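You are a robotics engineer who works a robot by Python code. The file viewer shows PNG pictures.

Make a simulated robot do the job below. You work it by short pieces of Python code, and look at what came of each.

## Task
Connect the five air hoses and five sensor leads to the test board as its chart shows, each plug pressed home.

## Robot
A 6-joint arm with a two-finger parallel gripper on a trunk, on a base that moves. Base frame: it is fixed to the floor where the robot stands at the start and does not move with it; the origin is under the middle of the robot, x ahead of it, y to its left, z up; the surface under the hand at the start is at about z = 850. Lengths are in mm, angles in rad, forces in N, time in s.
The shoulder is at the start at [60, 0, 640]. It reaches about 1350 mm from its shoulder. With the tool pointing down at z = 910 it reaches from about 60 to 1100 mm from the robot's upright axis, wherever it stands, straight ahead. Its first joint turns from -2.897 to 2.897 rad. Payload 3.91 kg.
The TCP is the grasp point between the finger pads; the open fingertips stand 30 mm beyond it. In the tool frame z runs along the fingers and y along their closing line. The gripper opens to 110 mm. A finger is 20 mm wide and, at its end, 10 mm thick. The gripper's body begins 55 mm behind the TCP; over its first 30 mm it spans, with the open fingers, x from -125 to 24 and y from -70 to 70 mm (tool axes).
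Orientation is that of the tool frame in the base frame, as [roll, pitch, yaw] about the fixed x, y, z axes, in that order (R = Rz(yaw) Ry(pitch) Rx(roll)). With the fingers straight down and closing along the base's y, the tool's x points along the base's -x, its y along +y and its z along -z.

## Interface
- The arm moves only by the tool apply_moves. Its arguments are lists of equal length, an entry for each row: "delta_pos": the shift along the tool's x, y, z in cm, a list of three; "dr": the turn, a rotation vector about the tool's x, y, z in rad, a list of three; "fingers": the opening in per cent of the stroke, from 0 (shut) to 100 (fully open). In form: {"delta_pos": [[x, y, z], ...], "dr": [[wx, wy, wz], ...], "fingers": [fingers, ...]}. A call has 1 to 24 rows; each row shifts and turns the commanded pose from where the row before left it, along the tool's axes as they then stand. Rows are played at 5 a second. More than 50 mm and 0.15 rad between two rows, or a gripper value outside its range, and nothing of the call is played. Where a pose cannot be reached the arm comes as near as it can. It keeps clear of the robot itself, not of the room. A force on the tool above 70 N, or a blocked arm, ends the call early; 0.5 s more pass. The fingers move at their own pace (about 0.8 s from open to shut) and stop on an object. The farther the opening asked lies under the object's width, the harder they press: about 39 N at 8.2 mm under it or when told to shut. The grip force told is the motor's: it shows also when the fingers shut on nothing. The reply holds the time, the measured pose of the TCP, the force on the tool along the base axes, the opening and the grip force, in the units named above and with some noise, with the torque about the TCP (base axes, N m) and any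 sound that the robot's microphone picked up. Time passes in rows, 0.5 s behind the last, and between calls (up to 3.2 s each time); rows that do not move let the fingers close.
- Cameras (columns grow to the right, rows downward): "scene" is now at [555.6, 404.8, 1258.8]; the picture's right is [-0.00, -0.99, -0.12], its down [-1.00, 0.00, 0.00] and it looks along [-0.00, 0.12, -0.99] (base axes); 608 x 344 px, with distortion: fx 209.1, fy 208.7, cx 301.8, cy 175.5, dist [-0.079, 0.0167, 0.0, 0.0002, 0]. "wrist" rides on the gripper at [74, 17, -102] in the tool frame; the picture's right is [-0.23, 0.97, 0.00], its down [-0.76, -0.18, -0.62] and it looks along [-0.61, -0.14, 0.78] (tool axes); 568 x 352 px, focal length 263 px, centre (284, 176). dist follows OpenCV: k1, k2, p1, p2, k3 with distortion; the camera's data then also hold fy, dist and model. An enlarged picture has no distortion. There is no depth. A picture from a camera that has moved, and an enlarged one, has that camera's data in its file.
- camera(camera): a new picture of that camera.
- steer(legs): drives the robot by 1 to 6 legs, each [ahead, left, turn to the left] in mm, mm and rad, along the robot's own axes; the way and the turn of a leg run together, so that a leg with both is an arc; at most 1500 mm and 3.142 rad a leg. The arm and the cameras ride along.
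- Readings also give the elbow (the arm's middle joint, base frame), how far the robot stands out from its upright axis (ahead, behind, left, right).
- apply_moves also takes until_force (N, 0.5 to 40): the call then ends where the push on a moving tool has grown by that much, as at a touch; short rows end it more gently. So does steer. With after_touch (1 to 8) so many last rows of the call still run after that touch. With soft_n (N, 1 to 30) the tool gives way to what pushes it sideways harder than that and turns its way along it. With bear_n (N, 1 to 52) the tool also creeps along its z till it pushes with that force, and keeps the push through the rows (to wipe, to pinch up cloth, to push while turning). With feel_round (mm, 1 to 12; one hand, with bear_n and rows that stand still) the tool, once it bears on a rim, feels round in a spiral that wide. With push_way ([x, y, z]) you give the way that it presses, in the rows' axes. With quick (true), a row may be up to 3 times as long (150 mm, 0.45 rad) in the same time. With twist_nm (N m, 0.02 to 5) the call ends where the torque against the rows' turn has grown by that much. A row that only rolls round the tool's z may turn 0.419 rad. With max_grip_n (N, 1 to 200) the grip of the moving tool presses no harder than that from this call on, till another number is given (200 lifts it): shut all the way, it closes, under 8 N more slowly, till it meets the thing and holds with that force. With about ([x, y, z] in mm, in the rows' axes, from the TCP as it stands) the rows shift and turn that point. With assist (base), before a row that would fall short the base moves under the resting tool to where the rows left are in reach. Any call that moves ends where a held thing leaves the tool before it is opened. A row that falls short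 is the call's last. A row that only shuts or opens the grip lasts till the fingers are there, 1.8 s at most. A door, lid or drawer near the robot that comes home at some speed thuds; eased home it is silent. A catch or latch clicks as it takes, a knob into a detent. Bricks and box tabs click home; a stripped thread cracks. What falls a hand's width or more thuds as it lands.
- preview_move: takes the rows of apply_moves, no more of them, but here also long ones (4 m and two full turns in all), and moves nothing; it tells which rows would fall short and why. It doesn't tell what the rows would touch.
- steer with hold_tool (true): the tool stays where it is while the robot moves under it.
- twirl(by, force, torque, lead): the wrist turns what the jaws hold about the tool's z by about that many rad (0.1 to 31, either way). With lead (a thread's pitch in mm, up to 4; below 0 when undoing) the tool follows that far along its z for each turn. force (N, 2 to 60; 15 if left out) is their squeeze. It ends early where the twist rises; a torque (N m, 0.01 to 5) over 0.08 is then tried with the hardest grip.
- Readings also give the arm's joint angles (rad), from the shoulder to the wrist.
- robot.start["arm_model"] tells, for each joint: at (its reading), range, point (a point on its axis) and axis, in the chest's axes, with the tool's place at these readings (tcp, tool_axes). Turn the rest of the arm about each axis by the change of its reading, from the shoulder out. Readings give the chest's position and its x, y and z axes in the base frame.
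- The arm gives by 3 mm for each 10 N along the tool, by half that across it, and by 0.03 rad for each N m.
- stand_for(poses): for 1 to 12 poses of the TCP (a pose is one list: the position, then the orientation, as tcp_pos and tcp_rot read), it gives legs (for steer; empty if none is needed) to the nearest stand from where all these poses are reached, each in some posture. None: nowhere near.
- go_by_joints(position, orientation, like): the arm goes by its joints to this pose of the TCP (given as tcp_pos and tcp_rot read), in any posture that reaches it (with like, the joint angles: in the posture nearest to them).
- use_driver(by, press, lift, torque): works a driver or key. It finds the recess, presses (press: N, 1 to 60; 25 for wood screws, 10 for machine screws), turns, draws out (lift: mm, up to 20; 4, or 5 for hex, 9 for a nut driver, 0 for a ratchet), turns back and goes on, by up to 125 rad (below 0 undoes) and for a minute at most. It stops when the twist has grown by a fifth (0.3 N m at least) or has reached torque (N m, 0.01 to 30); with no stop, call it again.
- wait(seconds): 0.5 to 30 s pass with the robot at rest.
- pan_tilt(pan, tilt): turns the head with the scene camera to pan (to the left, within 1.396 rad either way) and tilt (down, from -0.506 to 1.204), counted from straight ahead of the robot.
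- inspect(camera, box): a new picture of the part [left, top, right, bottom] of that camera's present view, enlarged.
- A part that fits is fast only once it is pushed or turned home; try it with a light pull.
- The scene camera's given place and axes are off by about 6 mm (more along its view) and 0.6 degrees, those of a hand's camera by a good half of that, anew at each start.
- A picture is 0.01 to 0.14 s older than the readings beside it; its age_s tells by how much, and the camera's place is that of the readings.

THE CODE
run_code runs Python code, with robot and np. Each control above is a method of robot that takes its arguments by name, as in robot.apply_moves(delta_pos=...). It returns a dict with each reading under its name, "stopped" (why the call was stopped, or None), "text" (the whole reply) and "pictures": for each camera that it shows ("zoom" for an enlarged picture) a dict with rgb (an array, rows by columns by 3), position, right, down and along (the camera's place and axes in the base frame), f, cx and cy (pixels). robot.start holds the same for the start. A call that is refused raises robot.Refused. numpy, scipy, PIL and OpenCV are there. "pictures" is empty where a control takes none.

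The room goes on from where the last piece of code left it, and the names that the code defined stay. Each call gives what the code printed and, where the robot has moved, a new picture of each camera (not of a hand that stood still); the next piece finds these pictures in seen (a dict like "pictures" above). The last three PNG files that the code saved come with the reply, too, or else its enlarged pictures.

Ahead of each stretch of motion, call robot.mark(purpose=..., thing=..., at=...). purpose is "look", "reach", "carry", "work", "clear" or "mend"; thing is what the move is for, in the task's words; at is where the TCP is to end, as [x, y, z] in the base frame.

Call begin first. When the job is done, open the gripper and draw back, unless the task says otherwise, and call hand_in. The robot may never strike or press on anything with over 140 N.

Request:
begin()

```text
The code runs in /workdir/runs/start0.
time_s: 0.0
tcp_pos: [445.6, 393.2, 1224.0]
tcp_rot: [-3.141, -0.001, -3.141]
ft_force: [-0.4, -0.1, 0.0]
moment: [0.0, 0.04, 0.02]
grip_width: 110.1
finger_force: 0.0
joint angles: [-0.796, -0.019, 0.0, 1.306, 0.0, 1.852, 0.796]
elbow: [86.2, 27.5, 1233.0]
robot x, y, heading: [1.4, 1.8, -0.003]
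stands out: [572.0, 305.0, 463.0, 305.0]
chest position: [60.1, 0.4, 639.6]
chest axes: [[1.0, 0.0, -0.0023], [0.0, 1.0, -0.0013], [0.0023, 0.0013, 1.0]]
head pan, tilt: [0.126, 0.003]
at 0 s; pictures: scene, wrist
```

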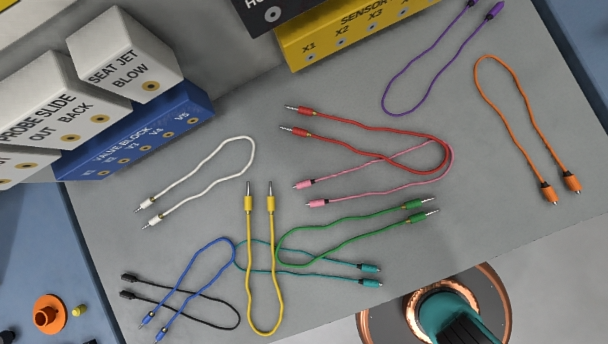

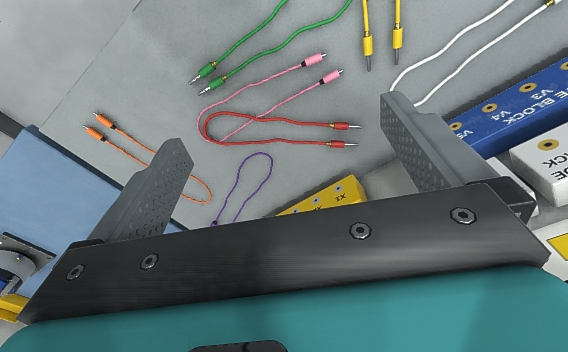

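```python
import numpy as np
def show(d,ind=0):
    for k,v in d.items():
        if isinstance(v,dict):
            print(' '*ind+k+':'); show(v,ind+2)
        elif isinstance(v,np.ndarray) and v.size>20: print(' '*ind+k, v.shape)
        else: print(' '*ind+k, v)
show(robot.start)
print([m for m in dir(robot) if not m.startswith('_')])
from PIL import Image
for c in ['scene','wrist']:
    im=Image.fromarray(robot.start['pictures'][c]['rgb']); im=im.resize((im.width*3,im.height*3),Image.LANCZOS); im.save(c+'0.png')
```

```text
stopped None
text time_s: 0.0
tcp_pos: [445.6, 393.2, 1224.0]
tcp_rot: [-3.141, -0.001, -3.141]
ft_force: [-0.4, -0.1, 0.0]
moment: [0.0, 0.04, 0.02]
grip_width: 110.1
finger_force: 0.0
joint angles: [-0.796, -0.019, 0.0, 1.306, 0.0, 1.852, 0.796]
elbow: [86.2, 27.5, 1233.0]
robot x, y, heading: [1.4, 1.8, -0.003]
stands out: [572.0, 305.0, 463.0, 305.0]
chest position: [60.1, 0.4, 639.6]
chest axes: [[1.0, 0.0, -0.0023], [0.0, 1.0, -0.0013], [0.0023, 0.0013, 1.0]]
head pan, tilt: [0.126, 0.003]
time_s 0.0
tcp_pos [445.6, 393.2, 1224.0]
tcp_rot [-3.141, -0.001, -3.141]
ft_force [-0.4, -0.1, 0.0]
moment [0.0, 0.04, 0.02]
grip_width 110.1
finger_force 0.0
joint angles [-0.796, -0.019, 0.0, 1.306, 0.0, 1.852, 0.796]
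elbow [86.2, 27.5, 1233.0]
robot x, y, heading [1.4, 1.8, -0.003]
stands out [572.0, 305.0, 463.0, 305.0]
chest position [60.1, 0.4, 639.6]
chest axes [[1.0, 0.0, -0.0023], [0.0, 1.0, -0.0013], [0.0023, 0.0013, 1.0]]
head pan, tilt [0.126, 0.003]
pictures:
  scene:
    position [ 555.6  404.8 1258.8]
    right [-5.000e-04 -9.922e-01 -1.245e-01]
    down [-1.     0.     0.004]
    along [-0.0039  0.1245 -0.9922]
    f 209.1
    cx 301.8
    cy 175.5
    fy 208.7
    dist [-0.079   0.0167  0.      0.0002  0.    ]
    model radial
    age_s 0.04
    rgb (344, 608, 3)
  wrist:
    position [ 371.   411.  1327.1]
    right [2.266e-01 9.740e-01 3.000e-04]
    down [ 0.7631 -0.1777  0.6213]
    along [ 0.6052 -0.1406 -0.7835]
    f 262.9
    cx 284.0
    cy 176.0
    age_s 0.05
    rgb (352, 568, 3)
arm_model:
  at [-0.79604, -0.0192, 0.0, 1.30638, 0.0, 1.85267, 0.79639]
  range [[-2.86234, 2.86234], [-1.46608, 2.05949], [0.0, 0.0], [0.03491, 2.56563], [-2.86234, 2.86234], [-2.00713, 2.00713], [-3.00197, 3.00197]]
  point [[-1.1, -0.7, -149.3], [-1.4, -0.9, 0.7], [-4.2, -3.5, 178.5], [21.6, 23.2, 594.3], [129.9, 134.0, 688.1], [379.6, 389.1, 793.2], [379.8, 389.3, 723.2]]
  axis [[0.0023, 0.0013, -1.0], [-0.7146, 0.6996, -0.0007], [0.0, 0.0, 0.0], [-0.7146, 0.6996, -0.0007], [0.671, 0.6856, 0.2823], [-0.7146, 0.6996, -0.0007], [0.0036, 0.0026, -1.0]]
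  slides [False, False, False, False, False, False, False]
  tcp [380.3, 389.7, 588.2]
  tool_axes [[-1.0, 0.0003, -0.0036], [0.0003, 1.0, 0.0026], [0.0036, 0.0026, -1.0]]
['Refused', 'start']
at 0 s; pictures: scene0.png, wrist0.png
```

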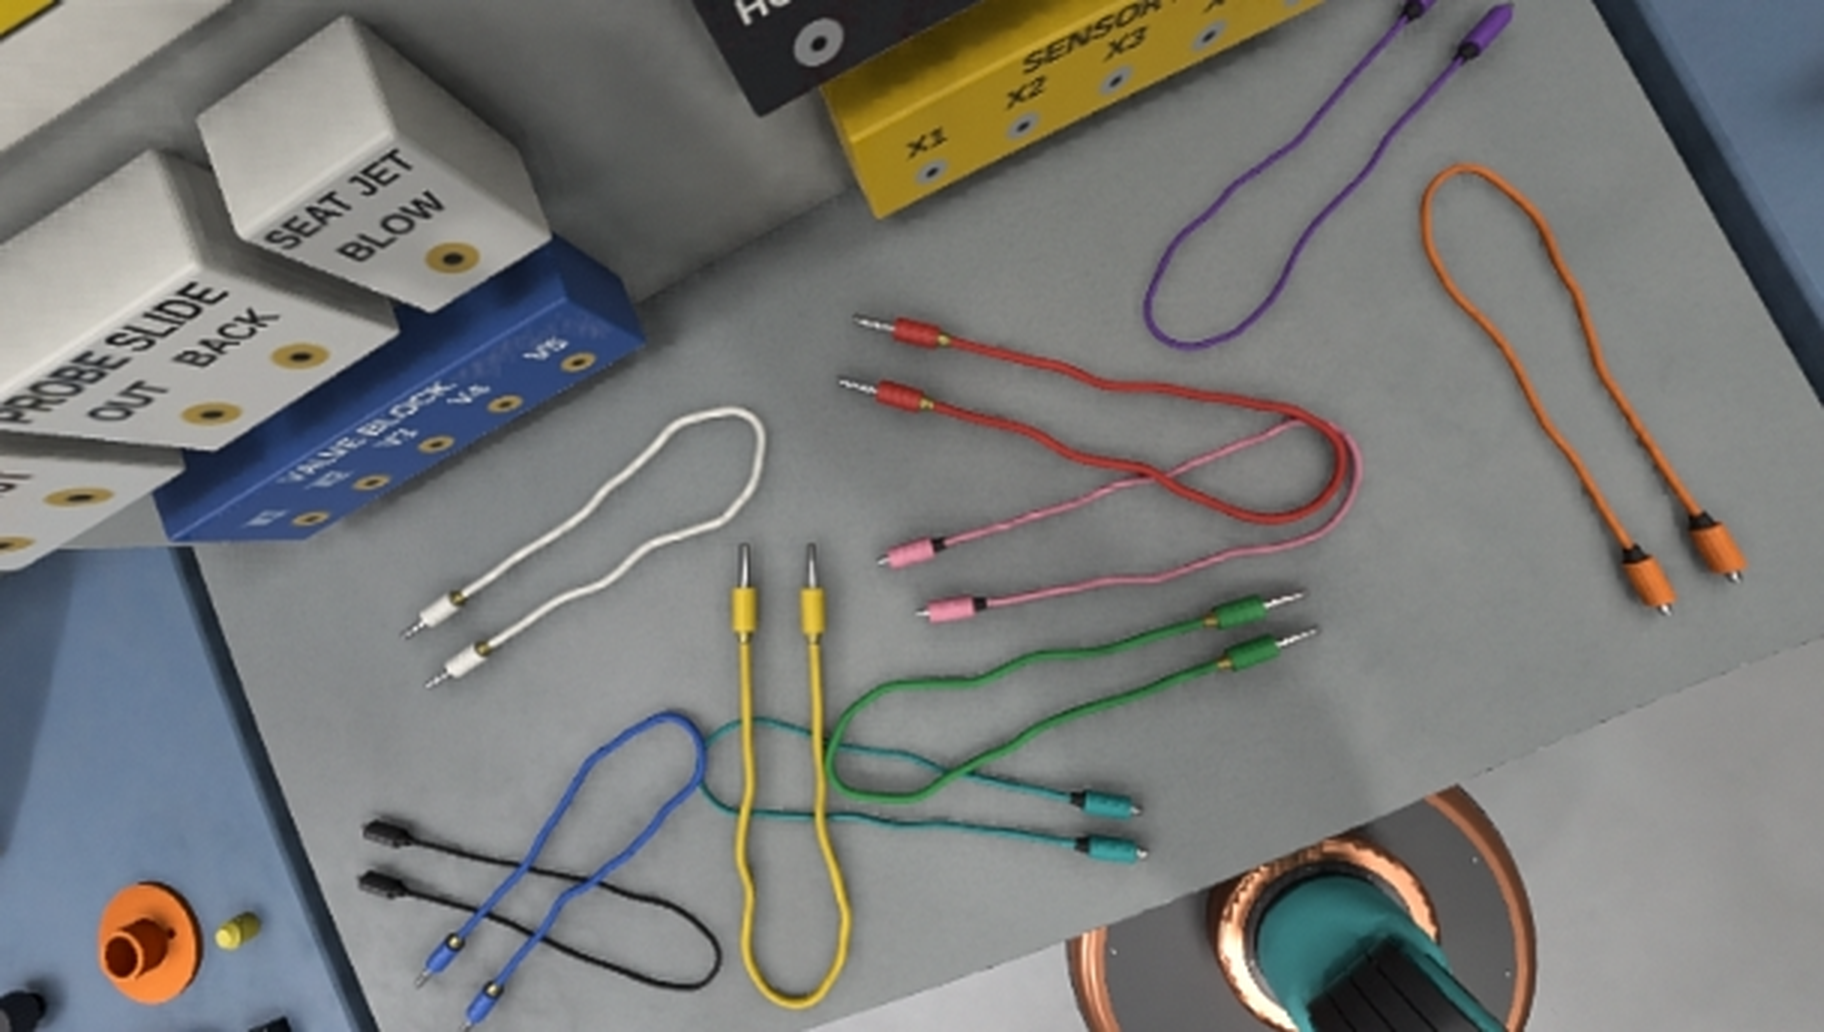

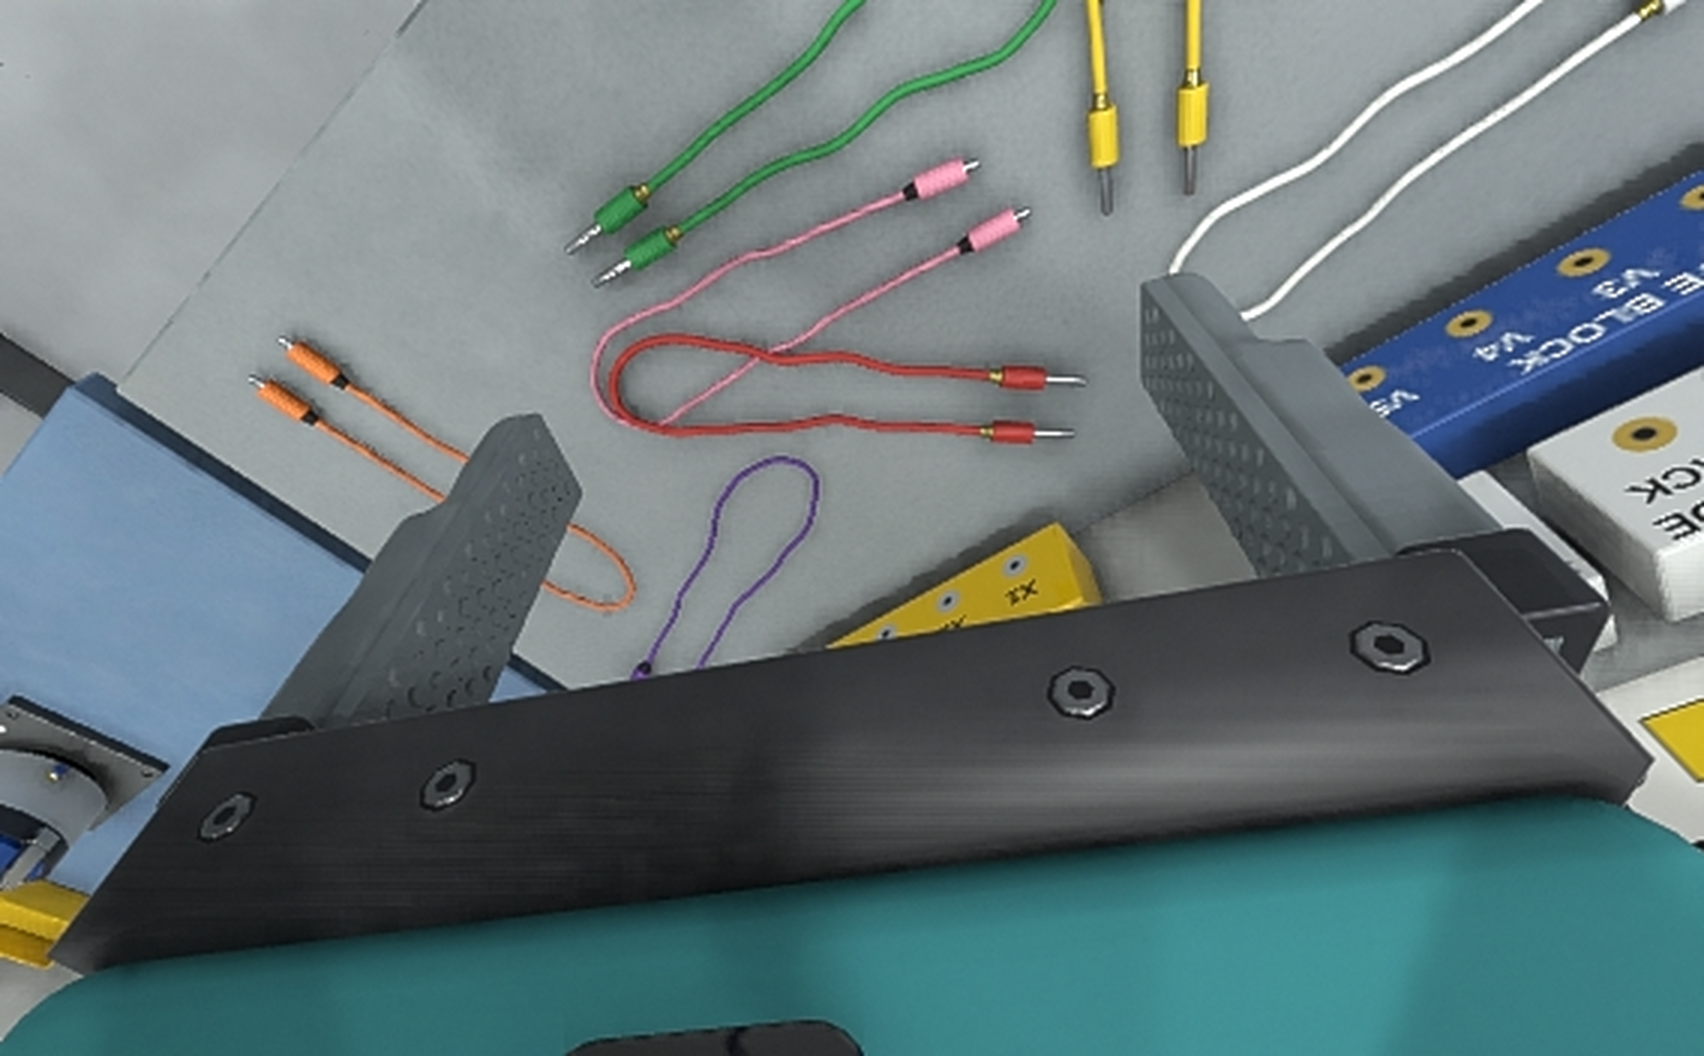

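```python
robot.mark(purpose="look", thing="test board and its chart", at=[445.6,393.2,1224.0])
r=robot.pan_tilt(pan=0.126, tilt=-0.5)
print(r['text'])
show(r['pictures'])
```

```text
time_s: 1.3
tcp_pos: [445.8, 393.5, 1223.6]
tcp_rot: [-3.139, -0.001, -3.141]
ft_force: [0.3, 1.3, 0.3]
moment: [-0.02, 0.0, 0.0]
grip_width: 110.1
finger_force: 0.1
joint angles: [-0.796, -0.019, 0.0, 1.306, 0.0, 1.854, 0.796]
elbow: [87.4, 24.2, 1233.2]
robot x, y, heading: [1.4, 1.8, -0.003]
stands out: [609.0, 305.0, 463.0, 305.0]
chest position: [60.1, 0.4, 639.6]
chest axes: [[1.0, 0.0, -0.0023], [0.0, 1.0, -0.0013], [0.0023, 0.0013, 1.0]]
head pan, tilt: [0.126, -0.496]
at 1 s; pictures: scene, wrist
```

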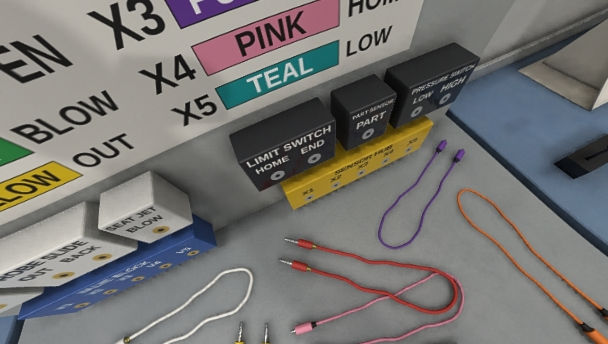

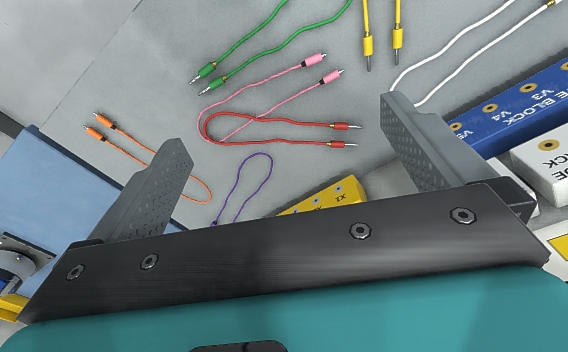

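```python
show(seen)
import cv2, pickle
from scipy.spatial.transform import Rotation as Rot
PICS={}
PICS['s0']=robot.start['pictures']['scene']; PICS['w0']=robot.start['pictures']['wrist']
PICS['s1']=seen['scene']
def camR(p): return np.array([p['right'],p['down'],p['along']],float).T
def K_of(p):
    return np.array([[p['f'],0,p['cx']],[0,p.get('fy',p['f']),p['cy']],[0,0,1.]])
def D_of(p): return np.array(p['dist'],float) if p.get('dist') is not None else np.zeros(5)
def ray(p,u,v):
    n=cv2.undistortPointsIter(np.array([[[u,v]]],float),K_of(p),D_of(p),None,None,(cv2.TERM_CRITERIA_COUNT|cv2.TERM_CRITERIA_EPS,50,1e-9))[0,0]
    d=camR(p)@np.array([n[0],n[1],1.]); return np.array(p['position'],float), d/np.linalg.norm(d)
def onz(p,u,v,z):
    o,d=ray(p,u,v); return o+d*(z-o[2])/d[2]
def proj(p,X):
    X=np.atleast_2d(np.array(X,float)); c=(X-np.array(p['position']))@camR(p)
    uv,_=cv2.projectPoints(c.reshape(-1,1,3),np.zeros(3),np.zeros(3),K_of(p),D_of(p)); return uv.reshape(-1,2)
def tri(obs):
    A=np.zeros((3,3));b=np.zeros(3);rs=[]
    for p,u,v in obs:
        o,d=ray(p,u,v);M=np.eye(3)-np.outer(d,d);A+=M;b+=M@o;rs.append((o,M))
    X=np.linalg.solve(A,b); return X,[round(float(np.linalg.norm(M@(X-o))),1) for o,M in rs]
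s0=PICS['s0'];w0=PICS['w0']
for n,a,b in [('X1',(931,172),(1014,566)),('X2',(1022,127),(947,601)),('V5',(577,362),(1366,379)),('V4',(504,404),(1468,324)),('V3',(435,444),(1582,262)),('BACK',(299,356),(1644,434)),('ytip',(744,545),(1190,193)),('red',(855,320),(1074,433)),('green',(1319,631),(567,252)),('orange',(1666,613),(279,338))]:
    print(n,tri([(s0,a[0]/3-.33,a[1]/3-.33),(w0,b[0]/3-.33,b[1]/3-.33)]))
for uv in [(800,1032),(1824,640),(1596,0),(1824,390),(190,545),(380,1032),(640,300),(850,190)]:
    print(uv,onz(s0,uv[0]/3,uv[1]/3,850).round())
```

```text
scene:
  position [ 598.9  402.1 1281.6]
  right [-5.000e-04 -9.923e-01 -1.235e-01]
  down [-0.8801  0.0591 -0.471 ]
  along [ 0.4747  0.1084 -0.8734]
  f 209.1
  cx 301.8
  cy 175.5
  fy 208.7
  dist [-0.079   0.0167  0.      0.0002  0.    ]
  model radial
  age_s 0.032
  rgb (344, 608, 3)
wrist:
  position [ 371.3  411.3 1326.8]
  right [ 2.266e-01  9.740e-01 -9.000e-04]
  down [ 0.7637 -0.1771  0.6207]
  along [ 0.6045 -0.1414 -0.784 ]
  f 262.9
  cx 284.0
  cy 176.0
  age_s 0.043
  rgb (352, 568, 3)
X1 (array([769.76758787, 438.04388054, 889.10700382]), [1.9, 1.9])
X2 (array([794.09951385, 383.90937154, 889.27773632]), [2.6, 2.6])
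V5 (array([659.82313598, 661.46056239, 898.54406811]), [0.0, 0.0])
V4 (array([633.92583764, 710.9318025 , 902.23134815]), [0.7, 0.7])
V3 (array([609.0544935 , 762.0905904 , 903.54740057]), [1.3, 1.3])
BACK (array([ 633.22391272,  714.91280072, 1025.37187844]), [1.8, 1.8])
ytip (array([542.21275337, 569.42577158, 849.93101657]), [1.5, 1.5])
red (array([696.91188599, 495.57182504, 839.89587993]), [2.7, 2.7])
green (array([490.51286296, 206.34259416, 862.32107806]), [4.2, 4.2])
orange (array([5.01353327e+02, 6.27249024e-01, 8.59385162e+02]), [5.2, 5.2])
(800, 1032) [195. 532. 850.]
(1824, 640) [ 486. -101.  850.]
(1596, 0) [884.  20. 850.]
(1824, 390) [ 636. -100.  850.]
(190, 545) [ 538. 1068.  850.]
(380, 1032) [142. 887. 850.]
(640, 300) [715. 646. 850.]
(850, 190) [783. 494. 850.]
at 1 s; pictures: none, as the robot has not moved
```

```python
def zoom(cam,box,name=None,save=True):
    r=robot.inspect(camera=cam,box=[int(round(b)) for b in box]); p=r['pictures']['zoom']
    if name:
        PICS[name]=p
        if save: Image.fromarray(p['rgb']).save(name+'.png')
    return p
p=zoom('scene',[220,40,490,215],'z1'); show(p)
p=zoom('scene',[270,225,350,280],'z2'); show(p)
p=zoom('wrist',[280,20,420,110],'z3'); show(p)
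```

```text
position [ 598.9  402.1 1281.6]
right [-5.000e-04 -9.923e-01 -1.235e-01]
down [-0.8801  0.0591 -0.471 ]
along [ 0.4747  0.1084 -0.8734]
f 381.4
cx 195.6
cy 268.8
age_s 0.032
rgb (346, 608, 3)
position [ 598.9  402.1 1281.6]
right [-5.000e-04 -9.923e-01 -1.235e-01]
down [-0.8801  0.0591 -0.471 ]
along [ 0.4747  0.1084 -0.8734]
f 1260.6
cx 253.3
cy -300.5
age_s 0.032
rgb (346, 608, 3)
position [ 371.3  411.3 1326.8]
right [ 2.266e-01  9.740e-01 -9.000e-04]
down [ 0.7637 -0.1771  0.6207]
along [ 0.6045 -0.1414 -0.784 ]
f 1028.3
cx 25.9
cy 610.1
age_s 0.043
rgb (352, 568, 3)
at 1 s; pictures: z1.png, z2.png, z3.png
```

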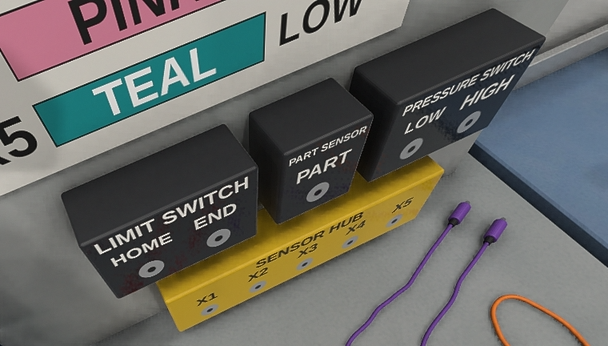

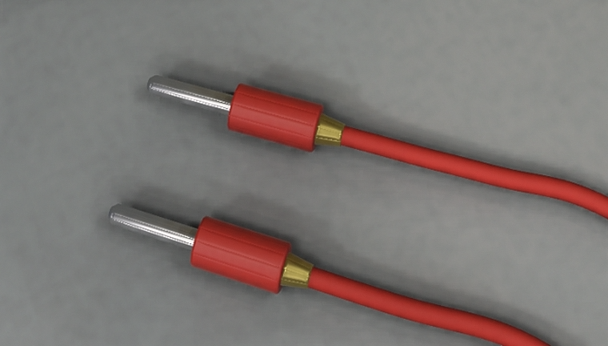

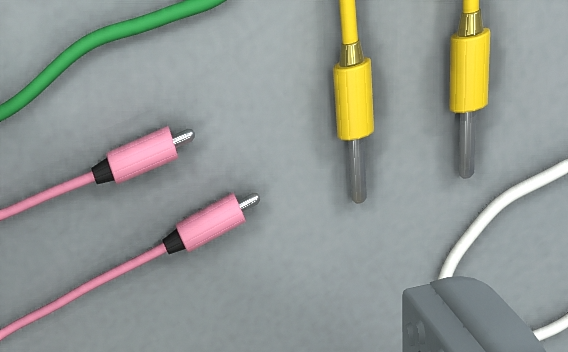

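```python
AM=robot.start['arm_model']
JI=[0,1,3,4,5,6]
Q0=np.array(AM['at']);PT=np.array(AM['point']);AX=np.array(AM['axis']);RG=np.array(AM['range'])
T0=np.array(AM['tcp']);R0=np.array(AM['tool_axes']).T
ST={'last':robot.start}
def chest():
    r=ST['last']; return np.array(r['chest position']),np.array(r['chest axes']).T
def fk(q,full=False,ch=None):
    R=np.eye(3);t=np.zeros(3);pts=[];axs=[]
    for i in JI:
        a=AX[i]/np.linalg.norm(AX[i]);pts.append(R@PT[i]+t);axs.append(R@a)
        Ri=Rot.from_rotvec(a*(q[i]-Q0[i])).as_matrix();ti=PT[i]-Ri@PT[i]
        t=R@ti+t;R=R@Ri
    c,C=ch if ch is not None else chest()
    p=c+C@(R@T0+t);Rt=C@R@R0
    if full: return p,Rt,[c+C@x for x in pts],[C@x for x in axs]
    return p,Rt
def ik(p,R,q,ch=None,it=60):
    q=np.array(q,float)
    for k in range(it):
        pp,RR,pts,axs=fk(q,True,ch)
        e=np.r_[(p-pp)/500,Rot.from_matrix(R@RR.T).as_rotvec()]
        if np.linalg.norm(e)<1e-4: break
        J=np.array([np.r_[np.cross(a,pp-x)/500,a] for x,a in zip(pts,axs)]).T
        dq=J.T@np.linalg.solve(J@J.T+1e-4*np.eye(6),e)
        m=np.abs(dq).max()
        if m>0.3:dq*=0.3/m
        q[JI]+=dq
    return q,np.linalg.norm(e)
def margin(q): return min(min(q[i]-RG[i][0],RG[i][1]-q[i]) for i in JI)
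def pose(r=None):
    r=r or ST['last']; return np.array(r['tcp_pos'],float),Rot.from_euler('xyz',r['tcp_rot']).as_matrix()
YAW=np.radians(25.5)
Z=np.array([0,0,1.])
def hv(y): return np.array([np.cos(y),np.sin(y),0.])
def Bp(d,s,z): return hv(YAW)*d+hv(YAW+np.pi/2)*s+Z*z
def toB(p): p=np.array(p,float); return np.array([p@hv(YAW),p@hv(YAW+np.pi/2),p[...,2]]).T
def RB(yaw,al):
    h=hv(yaw);z=np.sin(al)*h-np.cos(al)*Z;x=-np.cos(al)*h-np.sin(al)*Z
    return np.array([x,np.cross(z,x),z]).T
ST['cmd']=pose(robot.start);ST['f']=100
def rows_from(poses,start=None):
    p,R=start or ST['cmd'];dp=[];dr=[]
    for P,RR in poses:
        dp.append((R.T@(P-p)/10).round(4).tolist());dr.append(Rot.from_matrix(R.T@RR).as_rotvec().round(5).tolist());p,R=P,RR
    return dp,dr
def line(P,RR,start=None,step=40,astep=0.13,n=None,ease=True):
    p,R=start or ST['cmd'];w=Rot.from_matrix(R.T@RR).as_rotvec()
    k=1.3 if ease else 1
    n=n or max(1,int(np.ceil(max(np.linalg.norm(P-p)/step,np.linalg.norm(w)/astep)*k)))
    out=[]
    for i in range(1,n+1):
        t=i/n
        if ease: t=t-0.3*np.sin(2*np.pi*t)/(2*np.pi)
        out.append((p+(P-p)*t,R@Rot.from_rotvec(w*t).as_matrix()))
    return out
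def brief(r):
    p,R=pose(r);cp,cR=ST['cmd']
    print('t',r['time_s'],'tcpB',toB(p).round(1),'err',toB(p-cp).round(1),'rerr',Rot.from_matrix(cR.T@R).as_rotvec().round(3),'F(B)',toB(r['ft_force']).round(1),'M',r['moment'],'w',r['grip_width'],r['finger_force'],'q',r['joint angles'],'stop',r['stopped'])
    known=('time_s','tcp_','ft_force','moment','grip_width','finger_force','joint angles','elbow','robot x','stands out','chest ','head pan')
    for l in r['text'].split('\n'):
        if not l.startswith(known): print('   >',l)
def play(poses,fingers=None,quiet=False,**kw):
    if fingers is None: fingers=ST['f']
    if np.isscalar(fingers): fingers=[fingers]*len(poses)
    nch=int(np.ceil(len(poses)/24));sz=int(np.ceil(len(poses)/nch))
    for i in range(0,len(poses),sz):
        ps=poses[i:i+sz];dp,dr=rows_from(ps)
        r=robot.apply_moves(delta_pos=dp,dr=dr,fingers=[float(f) for f in fingers[i:i+sz]],**kw)
        ST['last']=r;ST['cmd']=ps[-1];ST['f']=fingers[i:i+sz][-1]
        if not quiet or r['stopped']: brief(r)
        if r['stopped']:
            ST['cmd']=pose(r);break
    return r
def preview(poses):
    dp,dr=rows_from(poses);return robot.preview_move(delta_pos=dp,dr=dr,fingers=[ST['f']]*len(dp))['text']
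ST['last']=r if 'tcp_pos' in r else robot.start
print(toB(pose()[0]))
P=Bp(520,190,1150);RR=RB(YAW,np.radians(45))
path=line(P,RR);print(len(path),preview(path))
print(ik(P,RR,Q0))
```

```text
[ 571.77863636  163.24546243 1223.6       ]
9 every row is in reach
(array([-1.03468758, -0.34229909,  0.        ,  1.84984617, -0.48675326,
        0.99822206,  0.72116708]), np.float64(8.315767384178734e-08))
at 1 s; pictures: scene, wrist
```

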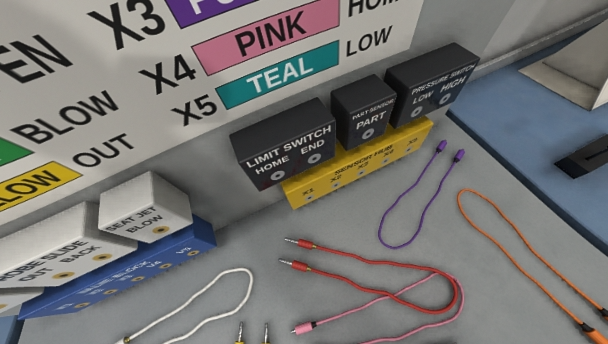

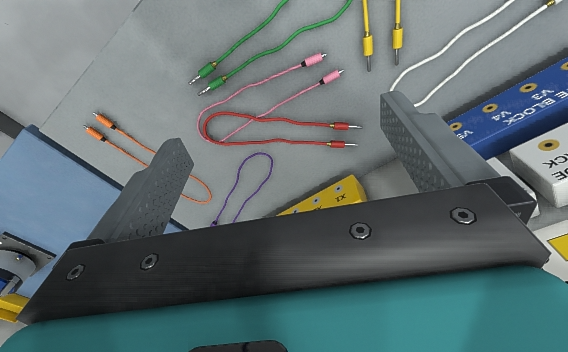

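```python
for n,b in [('a_hub',[275,115,435,210]),('a_lim',[225,95,405,200]),('a_pre',[340,50,490,135]),('a_val',[80,200,230,290]),('a_val2',[0,240,150,330])]:
    zoom('scene',b,n,save=False)
zoom('wrist',[430,60,568,180],'aw_val',save=False);zoom('wrist',[270,165,380,225],'aw_hub',save=False)
robot.mark(purpose="look", thing="chart on the test board", at=P.round(1).tolist())
r=play(path)
print(r['text'])
```

```text
t 4.3 tcpB [ 519.5  187.6 1151.7] err [-0.5 -2.4  1.7] rerr [-0.005  0.003  0.005] F(B) [ 0.4 -0.3  0.9] M [0.01, -0.02, -0.02] w 110.1 0.1 q [-1.035, -0.347, 0.0, 1.848, -0.482, 1.004, 0.721] stop None
   > joints allow a turn about the tool's z of: [2.269, -3.665]
time_s: 4.3
tcp_pos: [388.1, 393.0, 1151.7]
tcp_rot: [3.131, 0.782, -2.704]
ft_force: [0.5, -0.1, 0.9]
moment: [0.01, -0.02, -0.02]
grip_width: 110.1
finger_force: 0.1
joint angles: [-1.035, -0.347, 0.0, 1.848, -0.482, 1.004, 0.721]
elbow: [-18.7, -136.7, 1210.4]
joints allow a turn about the tool's z of: [2.269, -3.665]
robot x, y, heading: [1.4, 1.8, -0.003]
stands out: [458.0, 305.0, 464.0, 305.0]
chest position: [61.4, -0.3, 638.6]
chest axes: [[1.0, 0.0, -0.0012], [0.0, 1.0, -0.0003], [0.0012, 0.0003, 1.0]]
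head pan, tilt: [0.126, -0.497]
at 4 s; pictures: scene, wrist, 013_zoom.png, 014_zoom.png, 015_zoom.png
```

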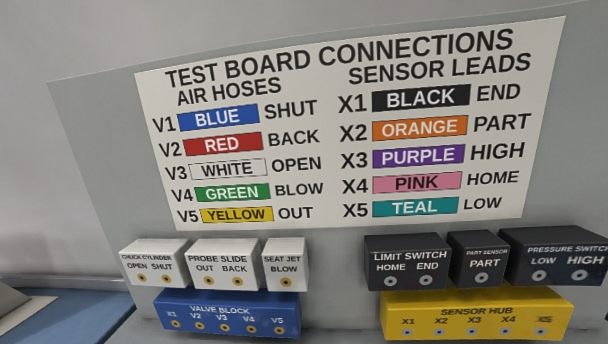

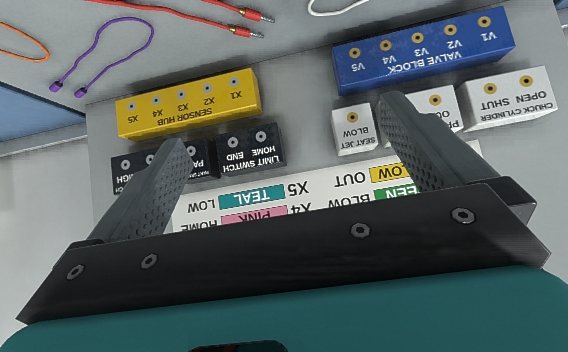

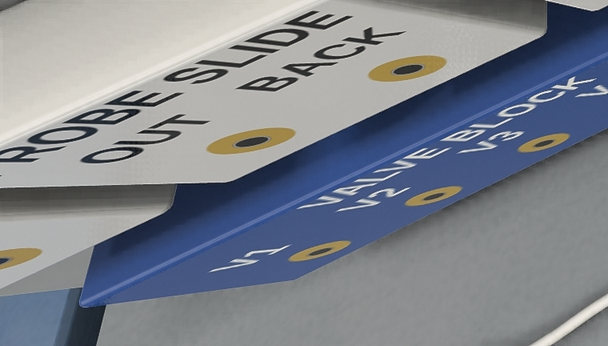

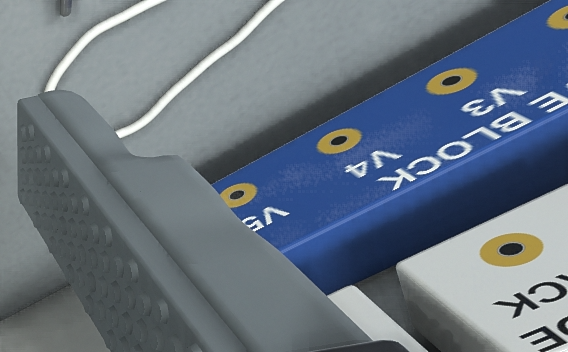

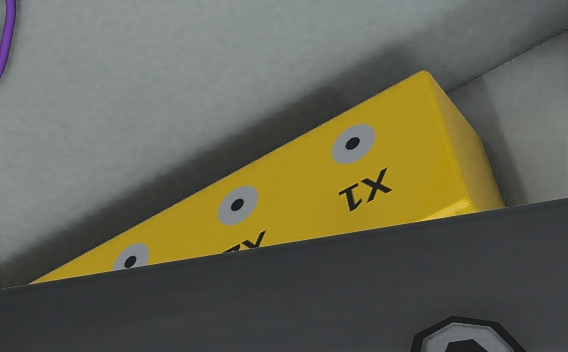

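```python
PICS['s2']=seen['scene'];PICS['w2']=seen['wrist']
R2=ST['last']
for n,b in [('b_chart',[130,20,560,235]),('b_val',[155,275,305,344]),('b_up1',[115,235,315,300]),('b_hub',[375,275,575,344]),('b_up2',[360,225,608,300])]:
    zoom('scene',b,n,save=False)
for n,b in [('bw_val',[330,0,520,100]),('bw_up1',[325,60,565,160]),('bw_hub',[105,60,295,180])]:
    zoom('wrist',b,n,save=False)
def sheet(names,fn,cols=2,sc=1.0):
    ims=[PICS[n]['rgb'] if isinstance(n,str) else n for n in names];W=max(i.shape[1] for i in ims);H=max(i.shape[0] for i in ims)
    rows=(len(ims)+cols-1)//cols;S=np.zeros((rows*H,cols*W,3),np.uint8)
    for k,i in enumerate(ims): S[k//cols*H:k//cols*H+i.shape[0],k%cols*W:k%cols*W+i.shape[1]]=i
    im=Image.fromarray(S)
    if sc!=1: im=im.resize((int(im.width*sc),int(im.height*sc)),Image.LANCZOS)
    im.save(fn)
sheet(['b_chart','b_val','b_up1','b_hub','b_up2','bw_val','bw_up1','bw_hub'],'sh.png',2,1.3)
for n in ['s0','s1','s2','w0','w2']:
    rr={'0':robot.start,'1':None,'2':R2}[n[1]]
    if rr is None: continue
    p,R=pose(rr);c=PICS[n]
    print(n,(R.T@(np.array(c['position'])-p)).round(1),(R.T@camR(c)).T.round(4).tolist())
```

```text
s0 [-110.    11.5  -34.9] [[0.001, -0.9921, 0.1251], [1.0, 0.0006, -0.003], [0.0028, 0.1251, 0.9921]]
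s2 [-152.3    9.7  -58.7] [[-0.0005, -0.9925, 0.1225], [0.8787, 0.0581, 0.4737], [-0.4772, 0.1078, 0.8721]]
w0 [  74.7   17.8 -103. ] [[-0.2272, 0.9739, -0.0011], [-0.7624, -0.1785, -0.622], [-0.6059, -0.1405, 0.783]]
w2 [  74.3   17.5 -102.8] [[-0.2268, 0.9739, 0.0019], [-0.7609, -0.1759, -0.6246], [-0.608, -0.143, 0.781]]
at 4 s; pictures: sh.png
```

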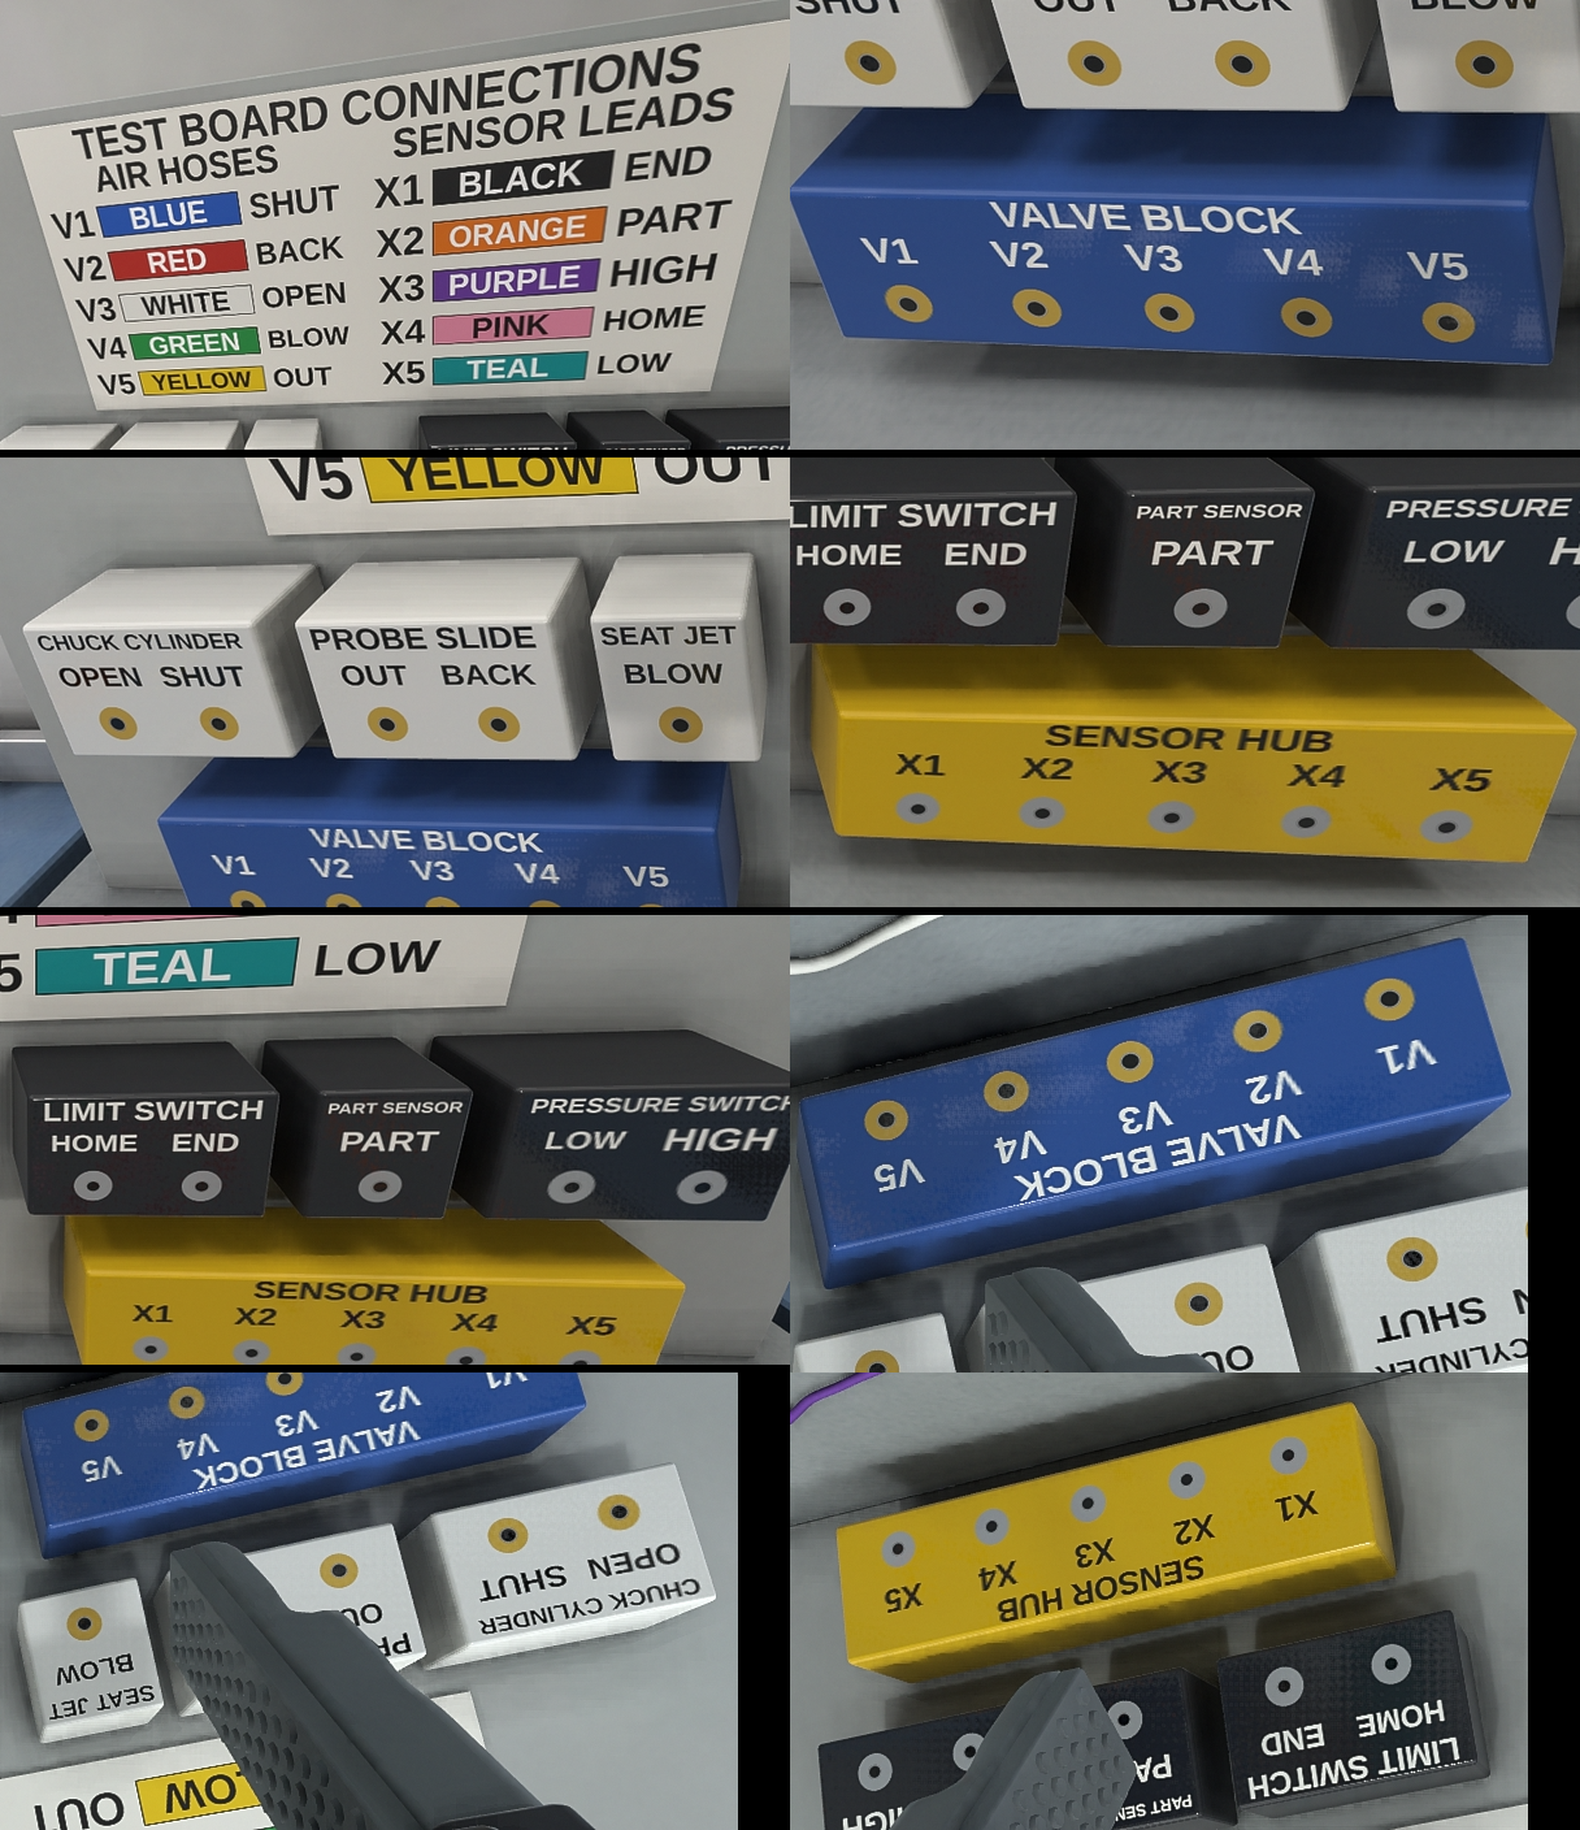

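```python
from scipy import ndimage as ndi
from scipy.optimize import least_squares
def hole(p,u,v,rad=14):
    g=p['rgb'].astype(float).max(2);H,W=g.shape
    x0,x1,y0,y1=max(0,int(u-rad)),min(W,int(u+rad+1)),max(0,int(v-rad)),min(H,int(v+rad+1))
    s=g[y0:y1,x0:x1]
    if s.size<25: return None
    lo=np.percentile(s,2);hi=np.percentile(s,90);m=s<(lo+hi)/2*0.9
    lab,n=ndi.label(m);best=None
    for k in range(1,n+1):
        mk=ndi.binary_fill_holes(lab==k)
        if mk[0].any() or mk[-1].any() or mk[:,0].any() or mk[:,-1].any() or mk.sum()<6: continue
        cy,cx=ndi.center_of_mass(mk);d=np.hypot(cx+x0-u,cy+y0-v)
        if best is None or d<best[0]: best=(d,cx+x0,cy+y0,mk.sum())
    return None if best is None else best[1:]
names=['b_chart','b_val','b_up1','b_hub','b_up2','bw_val','bw_up1','bw_hub']
raw={'b_val':dict(V1=(908,304),V2=(1037,308),V3=(1169,313),V4=(1306,318),V5=(1448,323),SHUT=(870,63),OUT=(1094,64),BACK=(1242,64),BLOW=(1483,64)),
'b_up1':dict(OPEN=(117,724),SHUT=(218,724),OUT=(387,724),BACK=(498,724),BLOW=(680,725)),
'b_hub':dict(X1=(918,809),X2=(1042,813),X3=(1171,818),X4=(1306,823),X5=(1446,828),HOME=(847,608),END=(981,608),PART=(1201,608),LOW=(1436,609)),
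'b_up2':dict(HOME=(93,1186),END=(201,1186),PART=(380,1187),LOW=(571,1187),HIGH=(702,1188)),
'bw_val':dict(V5=(886,1120),V4=(1006,1091),V3=(1130,1061),V2=(1257,1031),V1=(1389,999),OUT=(1198,1304),SHUT=(1412,1259)),
'bw_up1':dict(BLOW=(84,1623),OUT=(339,1570),SHUT=(508,1535),OPEN=(619,1512)),
'bw_hub':dict(X5=(898,1549),X4=(991,1526),X3=(1088,1503),X2=(1186,1479),X1=(1288,1455),HOME=(1391,1664),END=(1284,1686),HIGH=(875,1772))}
OBS=[]
for n,d in raw.items():
    k=names.index(n)
    for s,(u,v) in d.items():
        u=u/1.3-(k%2)*608;v=v/1.3-(k//2)*352
        h=hole(PICS[n],u,v,12)
        if h is None: print('miss',n,s);continue
        OBS.append((n,'wrist' if n[1]=='w' else 'scene',s,h[0],h[1]))
SN=['V1','V2','V3','V4','V5','X1','X2','X3','X4','X5','OPEN','SHUT','OUT','BACK','BLOW','HOME','END','PART','LOW','HIGH']
SK={}
for s in SN:
    o=[(PICS[n],u,v) for n,c,ss,u,v in OBS if ss==s]
    cams=set(c for n,c,ss,u,v in OBS if ss==s)
    if len(cams)>1:
        X,e=tri(o);SK[s]=X;print(s,toB(X).round(1),e)
```

```text
V1 [863.1 521.8 914.9] [0.5, 0.5]
V2 [862.5 466.9 914.8] [0.2, 0.2]
V3 [861.9 411.9 914.6] [0.2, 0.2]
V4 [861.3 356.9 914.5] [0.6, 0.6]
V5 [860.7 301.8 914.3] [1.0, 1.0]
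X1 [856.9  69.6 915. ] [2.8, 2.8]
X2 [855.9  14.7 915.5] [3.2, 3.2]
X3 [854.9 -40.2 915.7] [3.5, 3.5]
X4 [853.8 -94.8 916.2] [3.7, 3.7]
X5 [ 852.7 -149.4  916.5] [3.9, 3.9]
OPEN [ 866.7  559.9 1031.3] [1.1, 1.1]
SHUT [ 866.3  504.7 1031.2] [0.8, 0.7, 0.7, 0.7]
OUT [ 865.9  417.1 1030.6] [0.2, 0.3, 0.2, 0.2]
BLOW [ 864.6  274.7 1030. ] [0.7, 0.7, 1.4]
HOME [ 861.   103.3 1031.2] [1.8, 1.7, 3.5]
END [ 859.5   47.9 1031.8] [2.1, 2.0, 4.1]
HIGH [ 854.2 -176.3 1033.5] [4.0, 4.0]
at 4 s; pictures: none, as the robot has not moved
```

```python
sheet(['a_hub','a_lim','a_pre','a_val','a_val2','aw_val','aw_hub','z1'],'sh.png',2,1.3)
```

```text
at 4 s; pictures: sh.png
```

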